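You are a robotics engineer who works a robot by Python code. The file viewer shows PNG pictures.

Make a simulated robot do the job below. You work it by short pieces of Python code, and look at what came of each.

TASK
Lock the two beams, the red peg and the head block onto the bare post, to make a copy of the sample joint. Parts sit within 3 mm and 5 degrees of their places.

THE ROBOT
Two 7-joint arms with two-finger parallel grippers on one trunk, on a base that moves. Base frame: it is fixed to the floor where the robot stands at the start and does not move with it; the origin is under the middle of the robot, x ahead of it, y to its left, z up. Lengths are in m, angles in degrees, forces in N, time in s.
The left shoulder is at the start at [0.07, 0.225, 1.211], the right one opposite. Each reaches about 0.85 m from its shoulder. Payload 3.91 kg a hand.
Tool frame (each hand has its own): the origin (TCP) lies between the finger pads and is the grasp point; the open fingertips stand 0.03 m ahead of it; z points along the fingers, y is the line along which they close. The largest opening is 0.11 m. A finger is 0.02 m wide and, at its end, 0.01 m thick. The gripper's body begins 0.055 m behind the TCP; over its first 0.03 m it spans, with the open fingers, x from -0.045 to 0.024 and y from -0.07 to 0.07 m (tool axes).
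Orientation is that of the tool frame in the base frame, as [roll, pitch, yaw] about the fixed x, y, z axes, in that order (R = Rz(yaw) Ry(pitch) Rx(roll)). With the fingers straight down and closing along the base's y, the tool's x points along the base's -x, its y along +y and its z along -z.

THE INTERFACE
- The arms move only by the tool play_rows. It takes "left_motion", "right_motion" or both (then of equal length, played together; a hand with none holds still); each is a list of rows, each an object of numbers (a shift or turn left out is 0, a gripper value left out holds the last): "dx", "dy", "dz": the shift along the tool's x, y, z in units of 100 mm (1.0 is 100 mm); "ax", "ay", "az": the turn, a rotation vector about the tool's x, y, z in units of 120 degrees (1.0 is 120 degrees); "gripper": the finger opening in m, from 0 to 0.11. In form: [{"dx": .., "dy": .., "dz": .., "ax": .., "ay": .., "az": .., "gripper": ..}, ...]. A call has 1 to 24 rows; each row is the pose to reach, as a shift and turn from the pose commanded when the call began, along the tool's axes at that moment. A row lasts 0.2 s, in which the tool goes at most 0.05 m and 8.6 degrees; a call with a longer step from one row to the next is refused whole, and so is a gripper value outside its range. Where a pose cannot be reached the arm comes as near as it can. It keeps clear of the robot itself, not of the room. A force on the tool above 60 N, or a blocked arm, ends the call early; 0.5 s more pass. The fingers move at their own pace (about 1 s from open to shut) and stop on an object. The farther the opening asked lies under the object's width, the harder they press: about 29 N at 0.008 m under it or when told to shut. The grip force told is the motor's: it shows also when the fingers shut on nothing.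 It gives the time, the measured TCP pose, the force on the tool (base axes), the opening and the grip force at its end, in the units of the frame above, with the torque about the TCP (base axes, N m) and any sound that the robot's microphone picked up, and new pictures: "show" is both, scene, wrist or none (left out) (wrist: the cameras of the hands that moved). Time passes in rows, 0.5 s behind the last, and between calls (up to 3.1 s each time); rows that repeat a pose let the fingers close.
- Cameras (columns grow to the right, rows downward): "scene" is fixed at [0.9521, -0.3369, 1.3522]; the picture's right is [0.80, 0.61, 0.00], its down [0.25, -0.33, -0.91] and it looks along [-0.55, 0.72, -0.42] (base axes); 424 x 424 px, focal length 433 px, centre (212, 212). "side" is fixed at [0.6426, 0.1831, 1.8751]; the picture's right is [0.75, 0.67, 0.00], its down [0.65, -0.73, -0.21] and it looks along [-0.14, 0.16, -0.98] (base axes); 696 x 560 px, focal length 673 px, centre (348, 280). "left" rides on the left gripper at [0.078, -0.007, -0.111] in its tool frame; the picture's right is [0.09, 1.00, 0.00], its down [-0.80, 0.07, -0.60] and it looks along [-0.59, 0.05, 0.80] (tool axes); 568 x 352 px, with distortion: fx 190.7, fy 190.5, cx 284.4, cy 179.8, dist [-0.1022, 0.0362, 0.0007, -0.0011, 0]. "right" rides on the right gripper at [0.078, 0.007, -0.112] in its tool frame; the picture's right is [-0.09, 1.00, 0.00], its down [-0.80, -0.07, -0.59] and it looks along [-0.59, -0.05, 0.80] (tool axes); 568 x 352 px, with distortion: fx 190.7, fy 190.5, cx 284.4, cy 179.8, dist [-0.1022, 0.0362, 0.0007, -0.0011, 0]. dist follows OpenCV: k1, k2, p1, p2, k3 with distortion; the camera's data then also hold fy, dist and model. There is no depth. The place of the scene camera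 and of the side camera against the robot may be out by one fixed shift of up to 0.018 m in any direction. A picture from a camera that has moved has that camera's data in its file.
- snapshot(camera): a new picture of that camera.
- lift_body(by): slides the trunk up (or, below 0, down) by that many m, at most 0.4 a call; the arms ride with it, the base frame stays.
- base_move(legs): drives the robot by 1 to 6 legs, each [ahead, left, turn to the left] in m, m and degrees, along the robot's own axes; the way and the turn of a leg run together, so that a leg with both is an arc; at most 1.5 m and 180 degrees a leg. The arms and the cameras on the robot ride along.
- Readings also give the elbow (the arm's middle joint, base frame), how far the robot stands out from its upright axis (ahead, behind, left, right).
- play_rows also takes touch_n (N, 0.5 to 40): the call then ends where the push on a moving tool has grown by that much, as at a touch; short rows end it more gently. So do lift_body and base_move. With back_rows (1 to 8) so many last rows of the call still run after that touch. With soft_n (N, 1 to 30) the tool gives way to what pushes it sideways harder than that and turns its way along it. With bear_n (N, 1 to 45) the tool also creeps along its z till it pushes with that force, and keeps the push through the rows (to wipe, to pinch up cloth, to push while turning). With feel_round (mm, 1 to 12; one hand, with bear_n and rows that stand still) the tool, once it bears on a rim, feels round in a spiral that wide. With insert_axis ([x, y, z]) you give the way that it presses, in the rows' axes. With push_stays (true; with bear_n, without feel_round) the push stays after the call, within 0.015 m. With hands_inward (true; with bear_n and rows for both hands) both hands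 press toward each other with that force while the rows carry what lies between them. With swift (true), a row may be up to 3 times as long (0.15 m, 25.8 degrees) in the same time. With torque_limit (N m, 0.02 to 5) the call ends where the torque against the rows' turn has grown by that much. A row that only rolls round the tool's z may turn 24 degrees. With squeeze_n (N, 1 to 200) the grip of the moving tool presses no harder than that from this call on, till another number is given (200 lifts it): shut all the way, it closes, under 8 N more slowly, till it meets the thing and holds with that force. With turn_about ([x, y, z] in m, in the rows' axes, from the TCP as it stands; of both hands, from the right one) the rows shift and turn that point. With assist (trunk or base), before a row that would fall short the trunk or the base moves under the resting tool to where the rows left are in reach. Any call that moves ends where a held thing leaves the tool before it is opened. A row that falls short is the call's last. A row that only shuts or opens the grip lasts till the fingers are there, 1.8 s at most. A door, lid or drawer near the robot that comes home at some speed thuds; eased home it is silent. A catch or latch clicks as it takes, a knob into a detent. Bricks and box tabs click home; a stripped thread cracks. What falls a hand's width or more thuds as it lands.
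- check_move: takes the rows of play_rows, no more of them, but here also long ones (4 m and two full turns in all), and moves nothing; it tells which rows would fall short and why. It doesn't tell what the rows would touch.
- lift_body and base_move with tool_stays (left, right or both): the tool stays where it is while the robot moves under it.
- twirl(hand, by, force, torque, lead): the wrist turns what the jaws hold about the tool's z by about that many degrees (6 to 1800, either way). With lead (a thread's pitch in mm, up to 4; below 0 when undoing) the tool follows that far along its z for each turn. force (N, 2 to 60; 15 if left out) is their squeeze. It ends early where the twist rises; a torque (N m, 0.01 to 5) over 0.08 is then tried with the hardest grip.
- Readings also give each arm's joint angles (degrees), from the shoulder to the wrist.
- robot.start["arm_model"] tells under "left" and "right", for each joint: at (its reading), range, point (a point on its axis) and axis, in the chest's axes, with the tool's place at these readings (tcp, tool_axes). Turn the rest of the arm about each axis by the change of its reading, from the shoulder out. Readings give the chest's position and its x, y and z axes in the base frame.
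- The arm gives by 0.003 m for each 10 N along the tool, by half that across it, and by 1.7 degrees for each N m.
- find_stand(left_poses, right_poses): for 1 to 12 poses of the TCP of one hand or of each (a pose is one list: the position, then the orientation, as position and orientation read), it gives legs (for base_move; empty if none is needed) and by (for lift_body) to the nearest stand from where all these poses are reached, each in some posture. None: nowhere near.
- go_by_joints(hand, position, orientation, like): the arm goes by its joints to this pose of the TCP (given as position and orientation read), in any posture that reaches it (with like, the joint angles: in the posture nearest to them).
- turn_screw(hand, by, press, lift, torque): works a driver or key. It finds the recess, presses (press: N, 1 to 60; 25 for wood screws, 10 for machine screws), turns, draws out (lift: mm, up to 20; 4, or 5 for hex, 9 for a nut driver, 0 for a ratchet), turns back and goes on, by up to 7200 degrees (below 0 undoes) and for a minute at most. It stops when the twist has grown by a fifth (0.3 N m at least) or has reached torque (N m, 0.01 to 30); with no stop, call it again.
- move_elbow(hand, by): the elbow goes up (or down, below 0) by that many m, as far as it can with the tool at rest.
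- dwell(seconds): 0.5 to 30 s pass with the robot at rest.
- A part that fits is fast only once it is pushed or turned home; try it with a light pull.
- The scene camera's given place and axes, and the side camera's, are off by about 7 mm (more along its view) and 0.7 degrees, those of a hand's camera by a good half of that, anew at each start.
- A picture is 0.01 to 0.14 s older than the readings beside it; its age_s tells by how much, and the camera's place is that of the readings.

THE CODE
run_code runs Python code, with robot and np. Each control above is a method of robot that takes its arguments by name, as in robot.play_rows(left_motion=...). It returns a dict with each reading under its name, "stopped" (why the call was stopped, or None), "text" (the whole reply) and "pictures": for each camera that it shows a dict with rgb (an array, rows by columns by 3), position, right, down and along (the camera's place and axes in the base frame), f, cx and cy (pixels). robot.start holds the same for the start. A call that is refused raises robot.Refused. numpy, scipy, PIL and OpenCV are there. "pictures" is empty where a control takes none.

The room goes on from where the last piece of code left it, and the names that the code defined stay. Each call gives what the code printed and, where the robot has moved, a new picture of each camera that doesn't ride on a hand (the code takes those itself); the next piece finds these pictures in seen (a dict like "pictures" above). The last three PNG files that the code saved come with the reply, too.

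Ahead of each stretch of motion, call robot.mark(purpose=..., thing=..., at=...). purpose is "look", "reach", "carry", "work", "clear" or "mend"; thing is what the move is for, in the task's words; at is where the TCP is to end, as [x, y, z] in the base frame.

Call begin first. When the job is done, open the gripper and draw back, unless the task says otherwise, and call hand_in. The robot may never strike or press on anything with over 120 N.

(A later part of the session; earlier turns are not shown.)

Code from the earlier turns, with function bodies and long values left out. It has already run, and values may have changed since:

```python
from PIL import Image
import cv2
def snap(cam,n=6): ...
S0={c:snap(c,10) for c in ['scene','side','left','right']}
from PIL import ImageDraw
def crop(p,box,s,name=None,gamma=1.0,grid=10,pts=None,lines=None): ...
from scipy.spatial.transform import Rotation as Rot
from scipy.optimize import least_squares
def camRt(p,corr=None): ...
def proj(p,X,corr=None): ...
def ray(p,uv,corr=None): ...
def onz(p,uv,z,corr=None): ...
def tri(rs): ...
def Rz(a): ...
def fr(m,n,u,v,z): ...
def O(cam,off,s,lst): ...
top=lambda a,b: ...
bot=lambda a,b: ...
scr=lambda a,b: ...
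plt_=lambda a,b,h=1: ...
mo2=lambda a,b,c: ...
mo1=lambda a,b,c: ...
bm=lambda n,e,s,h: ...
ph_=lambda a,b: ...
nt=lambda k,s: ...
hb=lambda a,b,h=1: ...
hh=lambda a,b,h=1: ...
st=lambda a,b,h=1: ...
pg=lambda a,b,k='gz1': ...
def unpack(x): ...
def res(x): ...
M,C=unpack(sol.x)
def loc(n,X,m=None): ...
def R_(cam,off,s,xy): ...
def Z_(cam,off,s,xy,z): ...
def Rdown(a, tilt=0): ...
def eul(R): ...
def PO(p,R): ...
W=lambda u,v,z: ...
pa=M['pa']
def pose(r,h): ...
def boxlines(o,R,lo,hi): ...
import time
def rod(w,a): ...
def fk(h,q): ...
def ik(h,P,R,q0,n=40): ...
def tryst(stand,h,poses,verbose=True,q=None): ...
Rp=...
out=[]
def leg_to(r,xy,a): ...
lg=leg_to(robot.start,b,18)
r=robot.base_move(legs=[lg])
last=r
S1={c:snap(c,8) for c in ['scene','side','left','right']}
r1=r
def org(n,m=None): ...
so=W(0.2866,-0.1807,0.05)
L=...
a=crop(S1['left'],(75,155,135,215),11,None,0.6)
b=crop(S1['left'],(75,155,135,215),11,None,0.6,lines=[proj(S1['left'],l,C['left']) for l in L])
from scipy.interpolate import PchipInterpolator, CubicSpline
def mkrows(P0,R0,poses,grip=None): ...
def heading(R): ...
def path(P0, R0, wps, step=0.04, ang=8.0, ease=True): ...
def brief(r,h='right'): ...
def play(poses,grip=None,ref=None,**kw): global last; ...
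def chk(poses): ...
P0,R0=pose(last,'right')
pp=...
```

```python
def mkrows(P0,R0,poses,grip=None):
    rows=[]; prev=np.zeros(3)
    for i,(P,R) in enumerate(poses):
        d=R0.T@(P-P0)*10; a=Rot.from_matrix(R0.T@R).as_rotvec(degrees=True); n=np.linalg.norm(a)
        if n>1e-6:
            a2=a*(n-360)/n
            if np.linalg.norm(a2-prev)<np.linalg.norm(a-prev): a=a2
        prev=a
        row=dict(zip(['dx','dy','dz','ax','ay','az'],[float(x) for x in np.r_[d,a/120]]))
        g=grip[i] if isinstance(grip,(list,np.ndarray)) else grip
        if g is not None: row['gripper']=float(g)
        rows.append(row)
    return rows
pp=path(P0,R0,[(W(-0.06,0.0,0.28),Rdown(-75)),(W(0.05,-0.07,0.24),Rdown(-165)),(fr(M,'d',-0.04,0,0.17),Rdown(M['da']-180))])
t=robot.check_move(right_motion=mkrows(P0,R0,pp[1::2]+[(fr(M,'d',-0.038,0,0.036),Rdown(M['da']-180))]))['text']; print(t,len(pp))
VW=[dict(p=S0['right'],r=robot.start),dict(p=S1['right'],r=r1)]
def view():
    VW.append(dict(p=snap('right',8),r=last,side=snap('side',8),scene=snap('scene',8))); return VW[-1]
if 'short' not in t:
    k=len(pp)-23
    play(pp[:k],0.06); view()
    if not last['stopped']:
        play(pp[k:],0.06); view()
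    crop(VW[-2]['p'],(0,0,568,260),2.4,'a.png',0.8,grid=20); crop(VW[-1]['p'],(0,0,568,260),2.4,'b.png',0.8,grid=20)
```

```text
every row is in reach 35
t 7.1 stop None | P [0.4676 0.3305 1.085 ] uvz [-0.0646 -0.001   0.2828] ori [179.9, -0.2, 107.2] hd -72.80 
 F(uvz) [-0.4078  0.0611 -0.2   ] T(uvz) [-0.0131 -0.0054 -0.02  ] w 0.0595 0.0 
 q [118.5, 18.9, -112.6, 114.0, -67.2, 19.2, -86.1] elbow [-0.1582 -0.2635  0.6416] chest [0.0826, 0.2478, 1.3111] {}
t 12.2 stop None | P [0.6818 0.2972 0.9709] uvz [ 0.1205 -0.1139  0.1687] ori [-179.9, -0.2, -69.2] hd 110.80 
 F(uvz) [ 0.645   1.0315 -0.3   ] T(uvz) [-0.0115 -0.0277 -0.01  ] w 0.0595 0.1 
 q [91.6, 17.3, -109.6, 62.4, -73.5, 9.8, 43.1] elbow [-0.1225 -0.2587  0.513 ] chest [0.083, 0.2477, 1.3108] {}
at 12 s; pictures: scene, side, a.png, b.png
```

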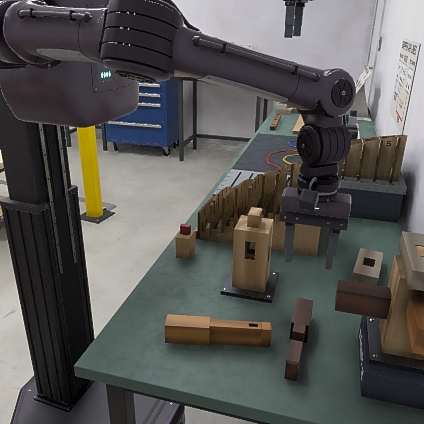

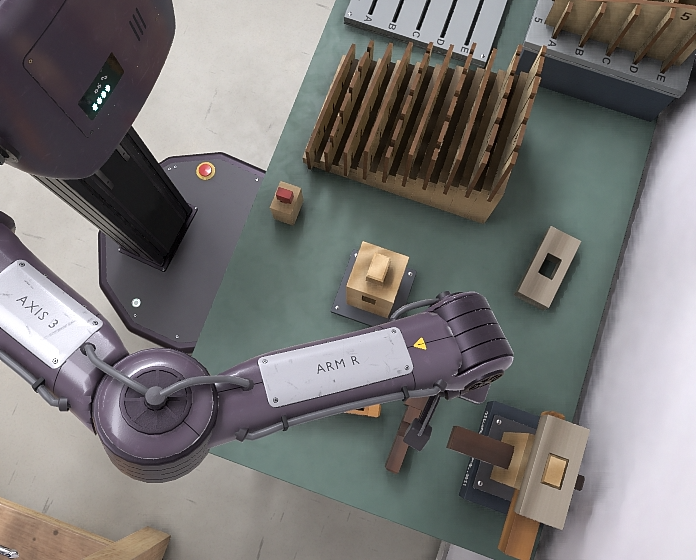

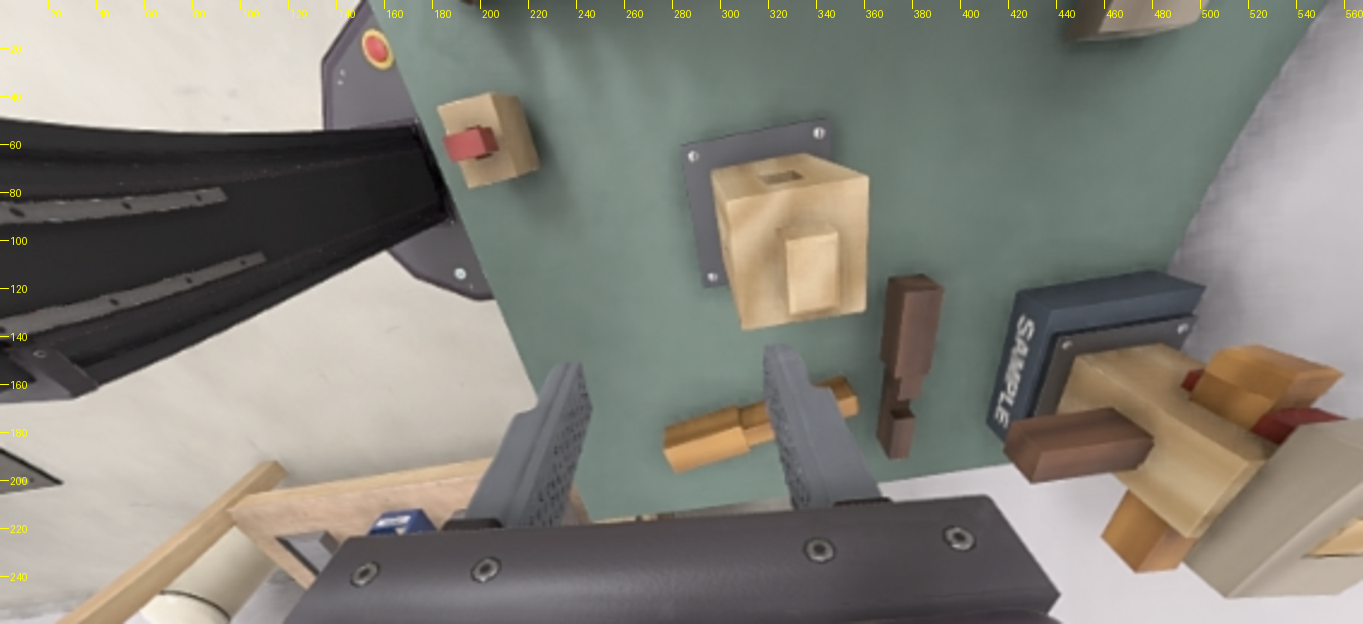

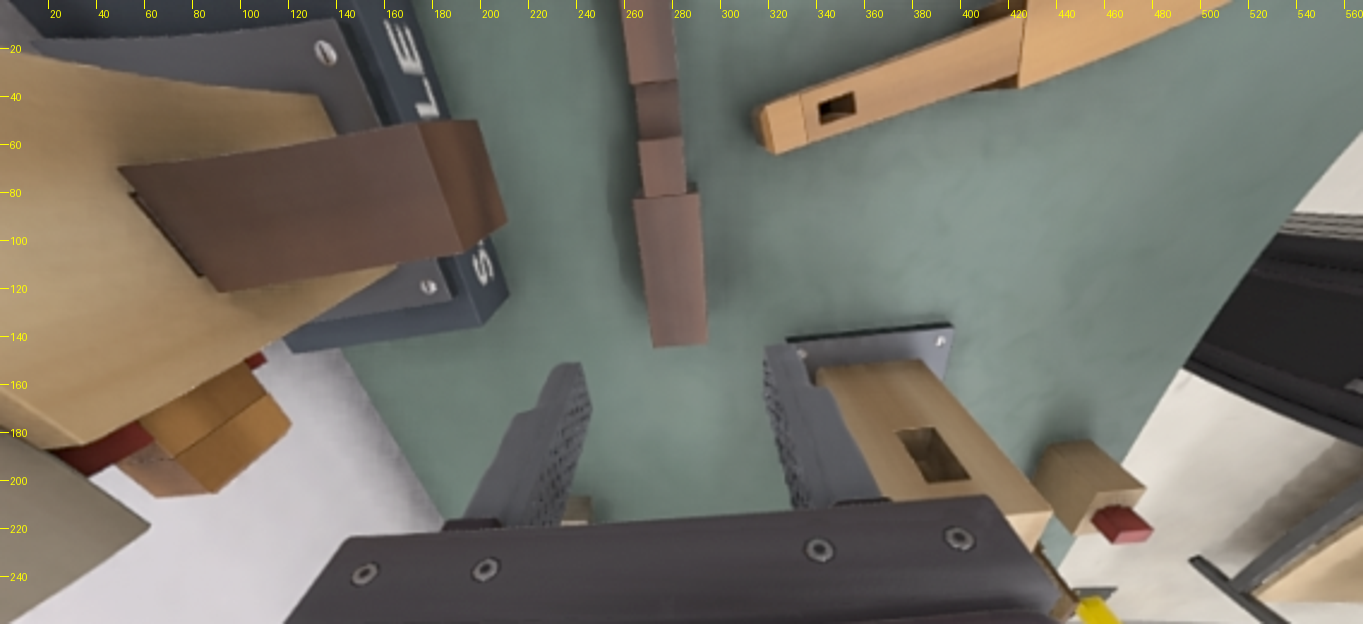

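```python
from scipy.ndimage import map_coordinates, gaussian_filter1d
M.update(tnw=0.012,tnl=0.0185,tnh=0.177,dL=0.097,oL=0.108,nz=0.022,gz0=0.060,qu=0.2866,qv=-0.1807,qz=0.05,qd=0.0795,qo=0.1035)
def B(name,fo,lo,hi,use=True,occ=True): return dict(n=name,o=fo[0],R=fo[1],lo=np.array(lo),hi=np.array(hi),use=use,occ=occ)
def beamD(m,f): return [B('dbody',f,(-m['bl'],-m['bw'],0),(0,m['bw'],m['bh'])),B('dt1',f,(0,-m['tw'],0),(m['n0'],m['tw'],m['bh'])),B('dt2',f,(m['n1'],-m['tw'],0),(m['dL'],m['tw'],m['bh'])),B('dt3',f,(m['n0'],-m['tw'],0),(m['n1'],m['tw'],m['nz']),use=False)]
def beamO(m,f): return [B('obody',f,(-m['bl'],-m['bw'],0),(0,m['bw'],m['bh'])),B('ot',f,(0,-m['tw'],0),(m['oL'],m['tw'],m['bh'])),B('ohole',f,(m['hu']-m['hl'],-m['hw'],m['bh']),(m['hu']+m['hl'],m['hw'],m['bh']),occ=False)]
def headB(m,f): return [B('head',f,(-m['Hw'],-m['Hl'],0),(m['Hw'],m['Hl'],m['Hh'])),B('hhole',f,(-m['Hmw'],-m['Hml'],m['Hh']),(m['Hmw'],m['Hml'],m['Hh']),occ=False)]
def world(m,parts='dohg'):
    p=org('p',m); s=org('s',m); q=(fr(m,'p',m['qu'],m['qv'],m['qz']),p[1]); w=m['pw']
    b=[B('post',p,(-w,-w,m['plh']),(w,w,m['ph'])),B('plate',p,(-m['plw'],-m['plw'],0),(m['plw'],m['plw'],m['plh'])),B('tenon',p,(-m['tnw'],-m['tnl'],m['ph']),(m['tnw'],m['tnl'],m['tnh'])),
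       B('stand',s,(-m['Sw'],-m['Sl'],0),(m['Sw'],m['Sl'],m['Sh'])),
       B('qpost',q,(-w,-w,m['plh']),(w,w,m['ph'])),B('qdark',q,(-w-m['bl'],-m['bw'],m['qd']-m['bh']/2),(-w,m['bw'],m['qd']+m['bh']/2)),B('qor',q,(-m['bw'],-w-m['bl'],m['qo']-m['bh']/2),(m['bw'],-w,m['qo']+m['bh']/2)),
       B('qot',q,(-0.012,w,0.07),(0.012,0.076,0.15),use=False),B('qhead',q,(-m['Hw'],-m['Hl'],m['ph']),(m['Hw'],m['Hl'],m['ph']+m['Hh'])),
       B('rack1',p,(-0.18,0.16,0),(-0.05,0.35,0.15),use=False),B('rack2',p,(-0.05,0.16,0),(0.135,0.35,0.26),use=False)]
    for sg in (-1,1):
        b+=[B('m1',p,(sg*w,-m['mw'],m['z1']-m['mh']),(sg*w,m['mw'],m['z1']+m['mh']),occ=False),B('m2',p,(-m['mw'],sg*w,m['z2']-m['mh']),(m['mw'],sg*w,m['z2']+m['mh']),occ=False)]
    if 'd' in parts: b+=beamD(m,org('d',m))
    if 'o' in parts: b+=beamO(m,org('o',m))
    if 'h' in parts: b+=headB(m,org('h',m))
    if 'g' in parts: b+=[B('peg',s,(-m['gl'],-m['gw'],m['gz0']),(m['gl'],m['gw'],m['gz1']))]
    return b
def hidden(bs,X,t):
    h=np.zeros(len(X),bool)
    for b in bs:
        if not b['occ']: continue
        o=(t-b['o'])@b['R']; d=(X-t)@b['R']; d[np.abs(d)<1e-12]=1e-12
        t1=(b['lo']+0.0002-o)/d; t2=(b['hi']-0.0002-o)/d
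        tn=np.minimum(t1,t2).max(1); tf=np.maximum(t1,t2).min(1); h|=(tn<tf)&(tn<1)&(tf>0)
    return h
def bpts(bs,bi,fq):
    o=np.array([b['o'] for b in bs])[bi];R=np.array([b['R'] for b in bs])[bi];lo=np.array([b['lo'] for b in bs])[bi];hi=np.array([b['hi'] for b in bs])[bi]
    return o+np.einsum('nij,nj->ni',R,lo+(hi-lo)*fq)
def find_edges(p,corr,bs,mask=None,rng=2.5,thr=5,spacing=2.5):
    img=p['rgb'].astype(float); H,Wd=img.shape[:2]; Rc,t=camRt(p,corr); BI=[];FQ=[];AX=[]
    for i,b in enumerate(bs):
        if not b['use']: continue
        sz=b['hi']-b['lo']
        for ax in range(3):
            if sz[ax]<1e-6: continue
            a,c=[k for k in range(3) if k!=ax]
            for s in ((0,1) if sz[a]>1e-6 else (0,)):
                for u in ((0,1) if sz[c]>1e-6 else (0,)):
                    f=np.zeros((2,3)); f[:,a]=s; f[:,c]=u; f[1,ax]=1
                    X=bpts(bs,[i,i],f); Xc=(X-t)@Rc
                    if (Xc[:,2]<0.02).any() or (np.hypot(Xc[:,0],Xc[:,1])/Xc[:,2]>2.3).any(): continue
                    uv=proj(p,X,corr); L=np.linalg.norm(uv[1]-uv[0])
                    if L<4: continue
                    for g in np.linspace(1.7/L,1-1.7/L,int((L-3.4)/spacing)+2):
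                        ff=f[0].copy(); ff[ax]=g; BI.append(i);FQ.append(ff);AX.append(ax)
    if not BI: return None
    BI=np.array(BI);FQ=np.array(FQ);X=bpts(bs,BI,FQ); uv=proj(p,X,corr)
    d=proj(p,bpts(bs,BI,FQ+0.01*np.eye(3)[AX]),corr)-uv; d/=np.linalg.norm(d,axis=1)[:,None]; n=np.c_[-d[:,1],d[:,0]]
    ok=~hidden(bs,X,t)&(uv[:,0]>4)&(uv[:,0]<Wd-4)&(uv[:,1]>4)&(uv[:,1]<H-4)
    if mask is not None: ok&=~mask[np.clip(uv[:,1].astype(int),0,H-1),np.clip(uv[:,0].astype(int),0,Wd-1)]
    BI,FQ,uv,n,d=BI[ok],FQ[ok],uv[ok],n[ok],d[ok]
    s=np.arange(-rng-1.5,rng+1.51,0.1); prof=0
    for k in (-0.8,0,0.8):
        S=uv[:,None]+s[None,:,None]*n[:,None]+k*d[:,None]-0.5
        prof=prof+np.stack([map_coordinates(img[...,c],[S[...,1],S[...,0]],order=1,mode='nearest') for c in range(3)],-1)/3
    g=np.linalg.norm(gaussian_filter1d(prof,5,axis=1,order=1),axis=2)*10
    pk=(g>=np.roll(g,1,1))&(g>=np.roll(g,-1,1))&(np.abs(s)<=rng)[None]
    sc=g*pk*np.exp(-0.5*(s/rng)**2)[None]; j=sc.argmax(1); ok=sc.max(1)>thr
    return dict(bi=BI[ok],fq=FQ[ok],uv=(uv+s[j][:,None]*n)[ok],n=n[ok],g=sc.max(1)[ok])
def polymask(shape,polys,grow=3):
    m=np.zeros(shape,np.uint8)
    for q in polys: cv2.fillPoly(m,[np.array(q,np.int32)],1)
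    return cv2.dilate(m,np.ones((2*grow+1,2*grow+1)))>0
def handmask(v,h='right'):
    p=v['p']; P,R=pose(v['r'],h); w=v['r'][h+'_grip_width']/2; polys=[[(143,222),(413,205),(445,250),(568,352),(0,352),(112,262)]] if h=='right' else [[(140,198),(428,212),(460,258),(568,352),(0,352),(100,235)]]
    for sg in (-1,1):
        X=np.array([[x,sg*(w+y),z] for x in (-0.011,0.011) for y,z in ((0,0.03),(0.011,0.03),(0,-0.055),(0.018,-0.055),(0.018,-0.005))])
        polys.append(cv2.convexHull(proj(p,P+X@R.T,C[h]).astype(np.float32))[:,0])
    return polymask((352,568),polys,4)
def comb(c,e):  # camera correction plus per-view error
    return c+e
def overlay(v,box,s,name,m=None,gamma=0.8):
    m=m or M; e=v['E']; bs=v['bs'](m); cr=C[v['cam']]+v.get('e',np.zeros(6))
    im=crop(v['p'],box,s,None,gamma,grid=20); d=ImageDraw.Draw(im)
    for (u,w_) in proj(v['p'],bpts(bs,e['bi'],e['fq']),cr):
        X,Y=(u-box[0])*s,(w_-box[1])*s; d.ellipse([X-1,Y-1,X+1,Y+1],fill=(0,255,255))
    if name: im.save(name)
    return im
def bundle(views,keys,cams,rngs=(3,2,1.2),prior=None,verbose=True):
    global M
    Mp=dict(M); ev=[v for v in views if v.get('sig')]
    for v in ev: v.setdefault('e',np.zeros(6))
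    for rng in rngs:
        for v in views: v['E']=find_edges(v['p'],C[v['cam']]+v.get('e',0),v['bs'](M),v.get('mask'),rng)
        def un(x):
            m=dict(M); m.update(zip(keys,x)); c=dict(C); k=len(keys)
            for n in cams: c[n]=x[k:k+6]; k+=6
            return m,c,{id(v):x[k+6*i:k+6*i+6] for i,v in enumerate(ev)}
        def res(x,sep=False):
            m,c,es=un(x); r=[]; cache={}
            for v in views:
                e=v['E']; cr=c[v['cam']]+es.get(id(v),v.get('e',0))
                if id(v['bs']) not in cache: cache[id(v['bs'])]=v['bs'](m)
                r.append(((proj(v['p'],bpts(cache[id(v['bs'])],e['bi'],e['fq']),cr)-e['uv'])*e['n']).sum(1))
            if sep: return r
            r=np.concatenate(r)/0.3; r=[np.sign(r)*np.sqrt(np.log1p(r*r))*0.5]
            for n in cams:
                sp,sa=(0.011,0.7) if n in('side','scene') else (0.003,0.4)
                r+=[c[n][:3]/sp,c[n][3:]/np.radians(sa)]
            for v in ev: r+=[es[id(v)][:3]/v['sig'][0],es[id(v)][3:]/np.radians(v['sig'][1])]
            r.append(np.array([(m[k]-Mp[k])/((prior or {}).get(k,3 if k[-1]=='a' else 0.01)) for k in keys]))
            return np.concatenate(r)
        x0=np.concatenate([[M[k] for k in keys]]+[C[n] for n in cams]+[v['e'] for v in ev])
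        sol=least_squares(res,x0,x_scale='jac',max_nfev=12)
        m,c,es=un(sol.x); M.update(m); C.update(c)
        for v in ev: v['e']=es[id(v)]
    sd=np.sqrt(np.diag(np.linalg.inv(sol.jac.T@sol.jac)))
    if verbose:
        print(' | '.join('%s %.4f(%.4f)'%(k,M[k],sd[i]) for i,k in enumerate(keys)))
        for n in cams: print(n,C[n][:3],np.degrees(C[n][3:]))
        for v,r in zip(views,res(sol.x,True)): print(v['cam'],len(r),'mad %.2f'%np.median(np.abs(r)),*((v['e'][:3],np.round(np.degrees(v['e'][3:]),2)) if 'e' in v else ()))
w0=lambda m:world(m)
for i,v in enumerate(VW): v.update(cam='right',bs=w0,mask=handmask(v),sig=(0.002,0.25) if i==0 else (0.0006,0.12))
V0=[dict(p=S0['side'],cam='side',bs=w0),dict(p=S0['scene'],cam='scene',bs=w0)]
M1=dict(M); C1=dict(C)
for v in VW[2:]: v['E']=find_edges(v['p'],C['right'],world(M),v['mask'],3,thr=-1)
overlay(VW[2],(170,20,568,260),3.4,'a.png'); overlay(VW[3],(100,0,498,240),3.4,'b.png')
```

```text
at 12 s; pictures: a.png, b.png
```

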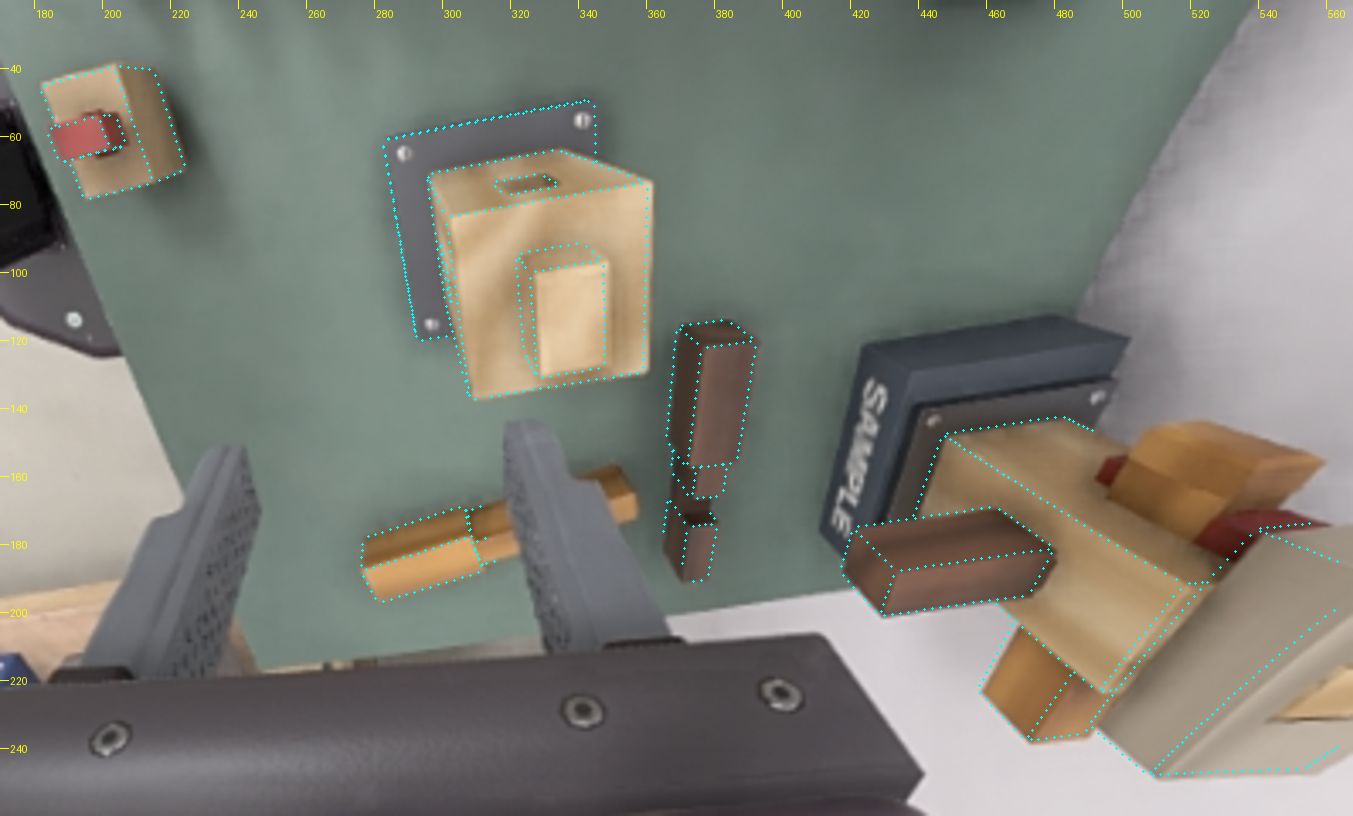

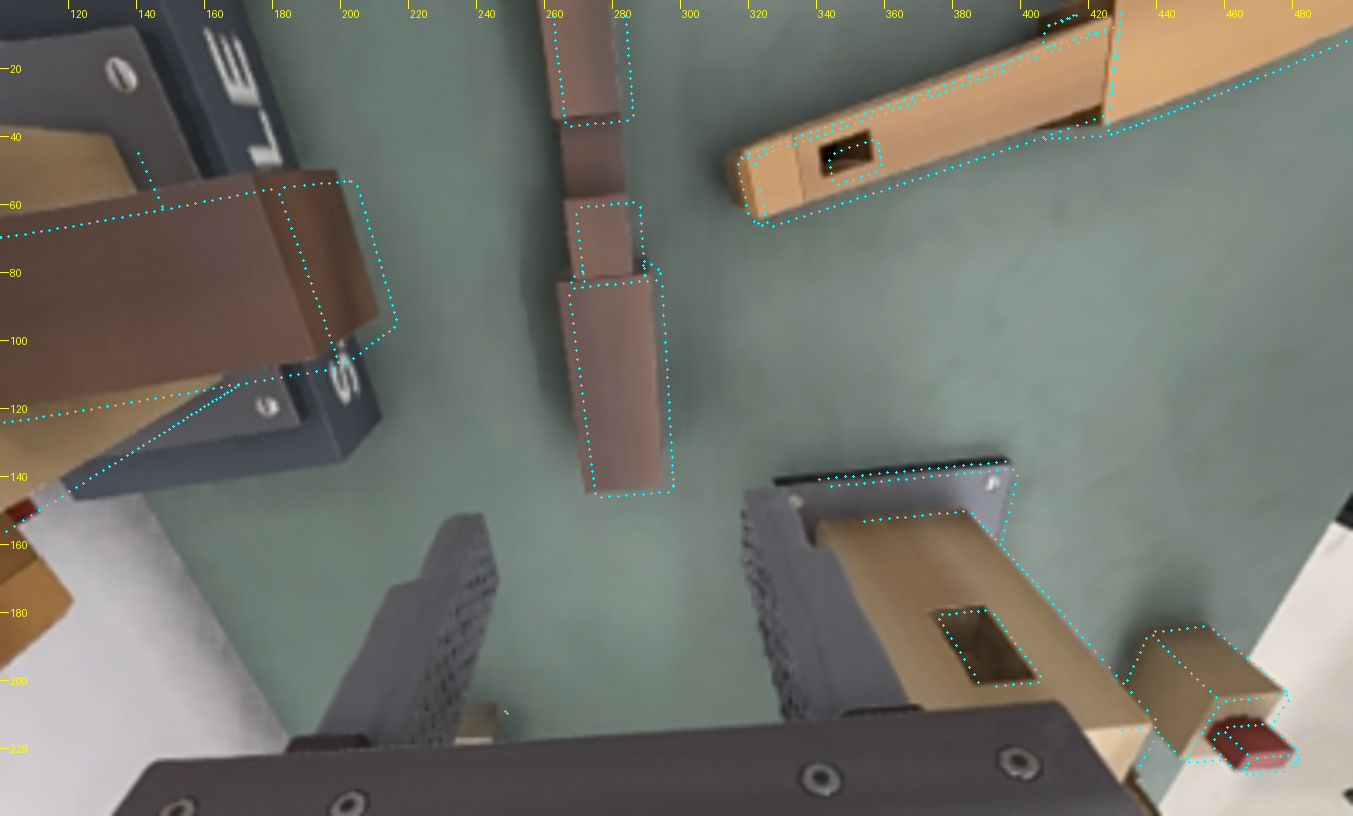

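```python
def seed(v,off,s,lst):
    X=np.array([f(M) if callable(f) else f for f,_ in lst]); uv=np.array([xy for _,xy in lst])/s+off
    so=least_squares(lambda e:np.r_[(proj(v['p'],X,C[v['cam']]+e)-uv).ravel()/0.5,e[:3]/0.004,e[3:]/0.008],np.zeros(6)); v['e']=so.x; print(so.x,np.abs(so.fun[:-6]).max()*0.5)
seed(VW[3],(100,0),3.4,[(bm('d',0,1,1),(557,284)),(bm('d',0,-1,1),(647,274)),(bm('d',1,1,1),(585,493)),(bm('d',1,-1,1),(661,486)),(ph_(1,-1),(820,147)),(ph_(-1,1),(873,160)),(bm('o',0,1,1),(1103,124)),(mo2(1,-1,-1),(932,610)),(mo2(-1,-1,1),(1036,678)),
  (W(0.1714,-0.1652,0.149),(314,359)),(W(0.1712,-0.1968,0.149),(251,176))])
allk=[k for k in M if k not in('sw','nz')]
t=time.time(); bundle(V0+VW,allk,['side','scene','right'],rngs=(2,1.3,1)); print(time.time()-t)
overlay(VW[2],(170,20,568,260),3.4,'a.png'); overlay(VW[3],(100,0,498,240),3.4,'b.png')
crop(VW[3]['p'],(305,20,385,75),14,'c.png',0.7)
```

```text
[ 0.0039 -0.      0.002  -0.0055  0.0001  0.0013] 1.0577194902474503
zt 0.8040(0.0029) | px 0.5298(0.0004) | py 0.3560(0.0004) | pa 22.3168(0.1754) | pw 0.0350(0.0001) | ph 0.1495(0.0004) | plh 0.0095(0.0002) | plw 0.0548(0.0002) | mw 0.0106(0.0002) | mh 0.0206(0.0003) | z1 0.0809(0.0008) | z2 0.1058(0.0004) | ox 0.5696(0.0007) | oy 0.1583(0.0006) | oa 33.5373(0.1783) | dx 0.6984(0.0006) | dy 0.2569(0.0007) | da -69.5694(0.1812) | bl 0.0803(0.0002) | bw 0.0159(0.0001) | bh 0.0394(0.0002) | hu 0.0778(0.0003) | hl 0.0080(0.0002) | hw 0.0044(0.0002) | n0 0.0236(0.0002) | n1 0.0460(0.0003) | tw 0.0100(0.0001) | hx 0.7133(0.0010) | hy 0.5698(0.0009) | ha 13.4211(0.2194) | Hw 0.0269(0.0001) | Hl 0.0617(0.0002) | Hh 0.0293(0.0001) | Hmw 0.0124(0.0002) | Hml 0.0188(0.0003) | sx 0.3306(0.0006) | sy 0.3662(0.0008) | sa 22.2026(0.3546) | Sw 0.0177(0.0001) | Sl 0.0239(0.0001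) | Sh 0.0575(0.0003) | gl 0.0117(0.0002) | gw 0.0068(0.0001) | gz1 0.0807(0.0004) | tnw 0.0121(0.0001) | tnl 0.0180(0.0002) | tnh 0.1775(0.0006) | dL 0.0969(0.0004) | oL 0.1078(0.0004) | gz0 0.0582(0.0005) | qu 0.2855(0.0007) | qv -0.1801(0.0005) | qz 0.0505(0.0003) | qd 0.0794(0.0003) | qo 0.1042(0.0004)
side [-0.0091  0.0053 -0.0029] [-0.1674 -0.1107 -0.1846]
scene [-0.0003  0.0071  0.0027] [ 0.3243 -0.2328 -1.0694]
right [ 0.0031  0.0002 -0.0003] [ 0.0624 -0.253   0.2275]
side 1361 mad 0.11
scene 1050 mad 0.19
right 365 mad 0.11 [-0.0013  0.0004  0.0005] [0.04 0.08 0.07]
right 425 mad 0.17 [ 0.      0.     -0.0001] [-0.07  0.02 -0.03]
right 973 mad 0.16 [ 0.0001 -0.0002  0.0001] [ 0.07 -0.09 -0.04]
right 934 mad 0.12 [ 0.0001  0.0001 -0.0001] [-0.01  0.03  0.08]
5.075061798095703
at 12 s; pictures: a.png, b.png, c.png
```

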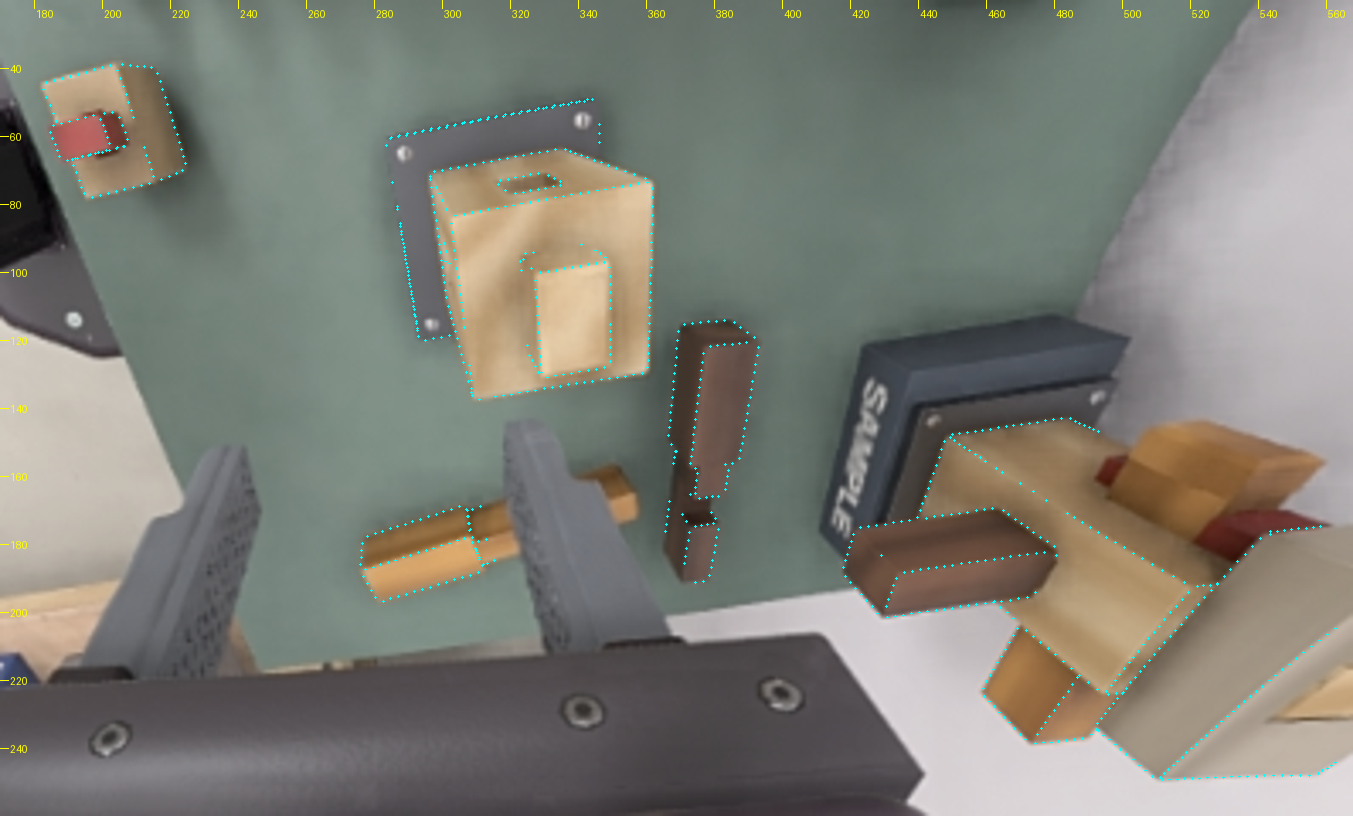

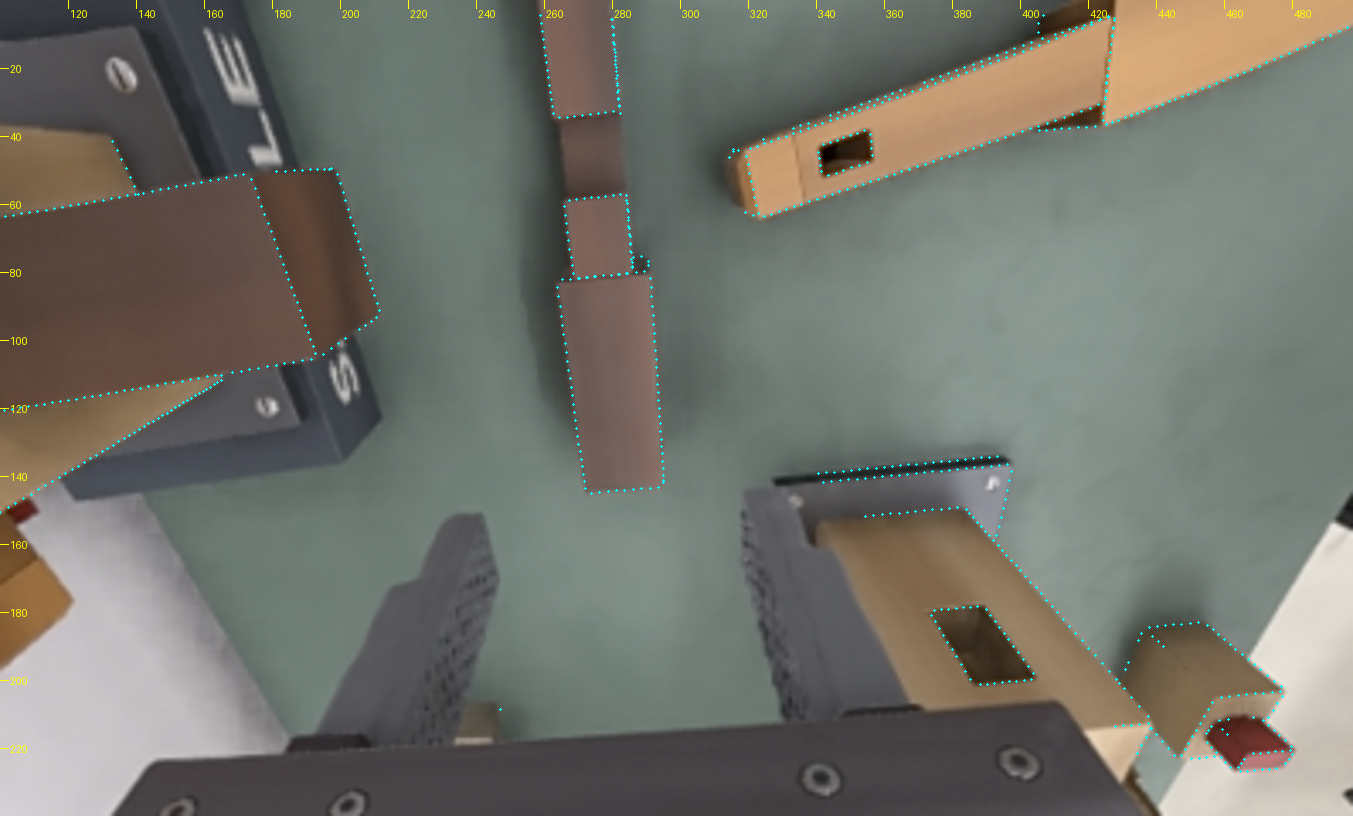

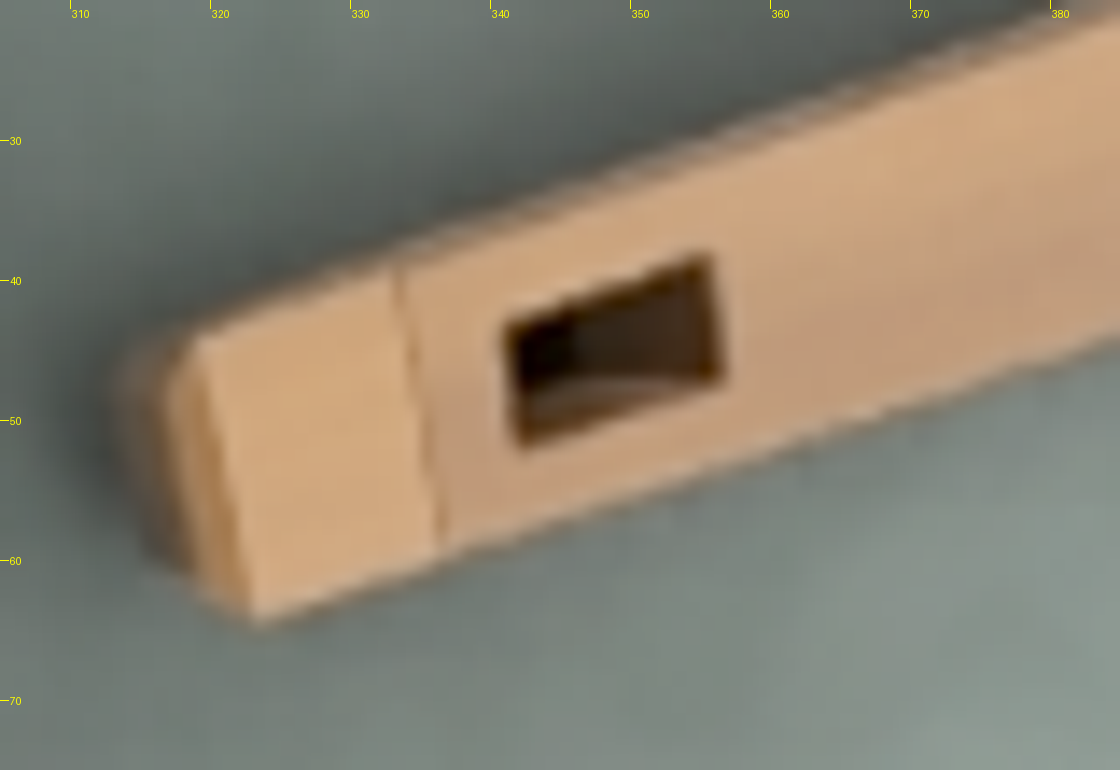

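```python
pa=M['pa']
G=fr(M,'d',-0.036,0,0.037); RG=Rdown(M['da']-180)
robot.mark(purpose='reach',thing='dark beam',at=G.tolist())
P0,R0=pose(last,'right')
pp=path(P0,R0,[(G+[0,0,0.07],RG),(G,RG)],step=0.03)
play(pp+[pp[-1]],[0.06]*len(pp)+[0.02]); print(last['text'])
print('in beam frame',loc('d',pose(last,'right')[0]))
v=view(); rg_d=last
crop(v['p'],(0,0,568,260),2.4,'a.png',0.8,grid=20)
```

```text
t 15.4 stop None | P [0.6863 0.2849 0.8431] uvz [ 0.1178 -0.1252  0.0391] ori [179.6, 0.1, -69.9] hd 110.10 
 F(uvz) [-0.8471 -1.2737  0.1   ] T(uvz) [ 0.0021  0.0316 -0.01  ] w 0.0207 0.1 
 q [77.2, 10.5, -114.0, 44.4, -62.3, 9.4, 36.1] elbow [-0.1229 -0.2202  0.4336] chest [0.083, 0.2478, 1.3108] {}
time: 15.4
left_position: [0.3522, 0.7864, 1.3228]
left_orientation: [-179.9, 0.0, -162.6]
left_ft_force: [0.4, -0.4, 0.3]
left_ft_torque: [0.0, 0.03, -0.05]
left_grip_width: 0.11
left_grasp_force: 0.1
left_joint angles: [-7.0, 146.2, 6.7, 90.1, -83.9, 55.5, 100.7]
left_elbow: [0.0772, 0.6514, 1.5585]
right_position: [0.6863, 0.2849, 0.8431]
right_orientation: [179.6, 0.1, -69.9]
right_ft_force: [-0.3, -1.5, 0.1]
right_ft_torque: [-0.01, 0.03, -0.01]
right_grip_width: 0.0207
right_grasp_force: 0.1
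right_joint angles: [77.2, 10.5, -114.0, 44.4, -62.3, 9.4, 36.1]
right_elbow: [0.4997, 0.1056, 1.2376]
right joints allow a turn about the tool's z of: [310.0, -230.0]
trunk travel left (down, up): [-0.806, 0.134]
robot x, y, heading: [0.0773, 0.2428, 17.5]
stands out: [0.65, 0.265, 0.506, 0.339]
chest position: [0.083, 0.2478, 1.3108]
chest axes: [[0.9542, 0.2991, -0.0042], [-0.2991, 0.9542, -0.0011], [0.0037, 0.0023, 1.0]]
in beam frame [-0.0305 -0.0015  0.0391]
at 15 s; pictures: scene, side, a.png
```

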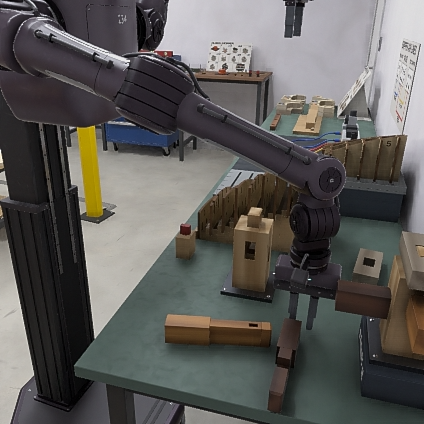

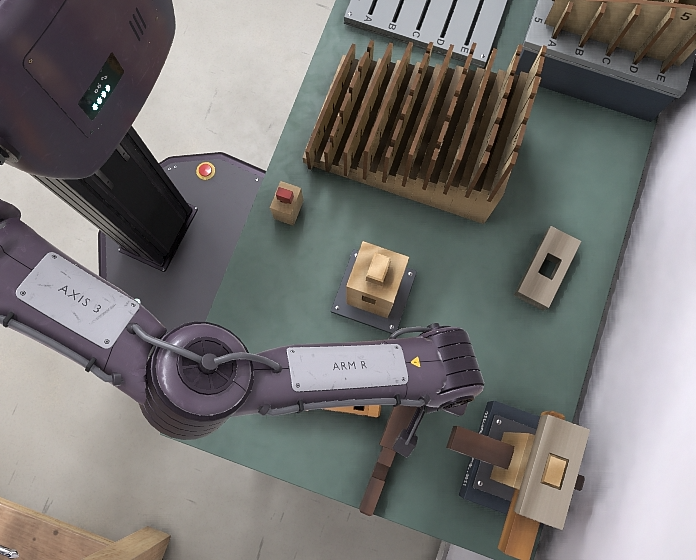

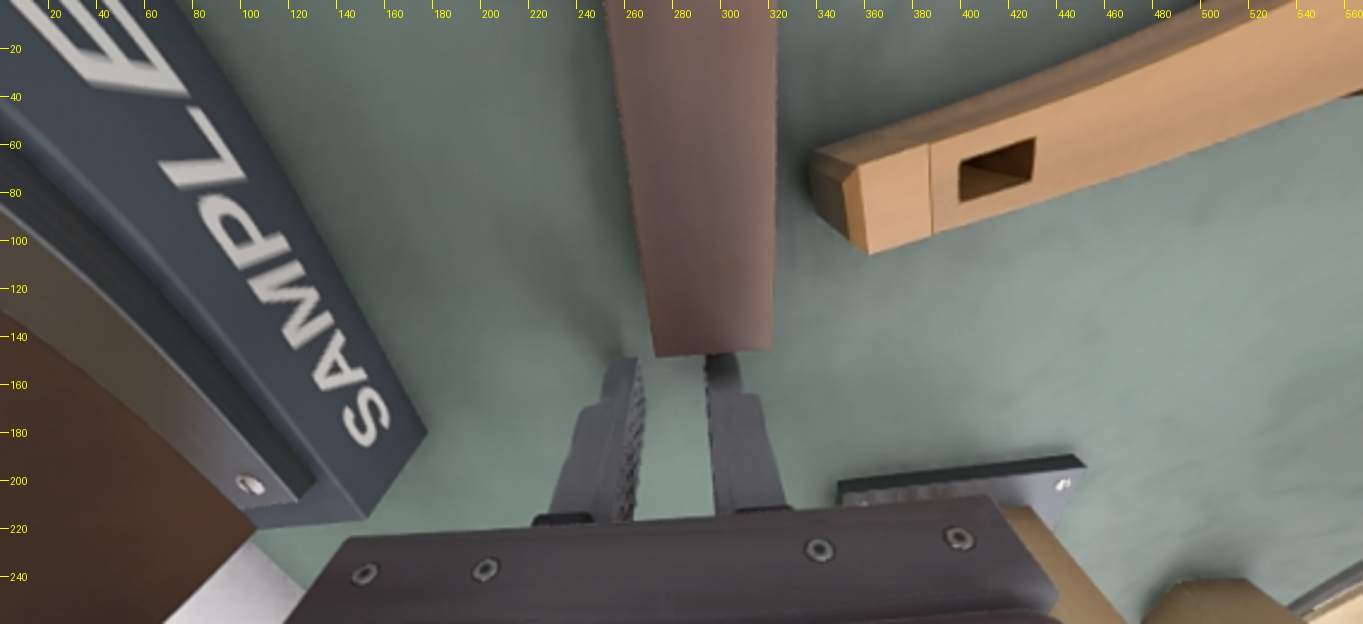

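```python
v=VW[-1]; M_old=dict(M)
wn=lambda m:world(m,'ohg')
v.update(cam='right',bs=wn,mask=handmask(v),sig=(0.003,0.5))
zt=M['zt']
a=onz(v['p'],(656/2.4,357/2.4),zt+M['bh'],C['right']); b=onz(v['p'],(772/2.4,348/2.4),zt+M['bh'],C['right'])
a2=onz(v['p'],(607/2.4,0),zt+M['bh'],C['right']); b2=onz(v['p'],(777/2.4,0),zt+M['bh'],C['right'])
print(loc('p',a),loc('p',b),loc('p',a2),loc('p',b2))
d=(a2-a)/np.linalg.norm(a2-a)+(b2-b)/np.linalg.norm(b2-b); d/=np.linalg.norm(d); o=(a+b)/2+d*M['bl']
M.update(ex=o[0],ey=o[1],ea=np.degrees(np.arctan2(d[1],d[0]))); print(o,M['ea'])
def lines(bs,p,cr): return [proj(p,l,cr) for b in bs for l in boxlines(b['o'],b['R'],b['lo'],b['hi'])]
P,R=pose(last,'right')
gb=[B('g',(P,R),(-0.02,-0.055,-0.11),(0.02,0.055,-0.055)),B('f',(P,R),(-0.01,0.0103,-0.03),(0.01,0.0203,0.03)),B('f',(P,R),(-0.01,-0.0203,-0.03),(0.01,-0.0103,0.03))]
crop(v['side'],(340,370,520,530),6,'a.png',0.7,lines=lines(beamD(M,org('e')),v['side'],C['side']))
crop(v['scene'],(245,235,400,424),6.5,'b.png',0.5,lines=lines(beamD(M,org('e'))+gb,v['scene'],C['scene']))
v['E']=find_edges(v['p'],C['right'],wn(M),v['mask'],3,thr=-1); overlay(v,(0,0,568,260),2.4,'c.png')
```

```text
[ 0.1202 -0.1476  0.0394] [ 0.0888 -0.1462  0.0394] [ 0.117  -0.2227  0.0394] [ 0.0857 -0.2187  0.0394]
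[0.7096 0.1843 0.8434] -70.10605381809647
at 15 s; pictures: a.png, b.png, c.png
```

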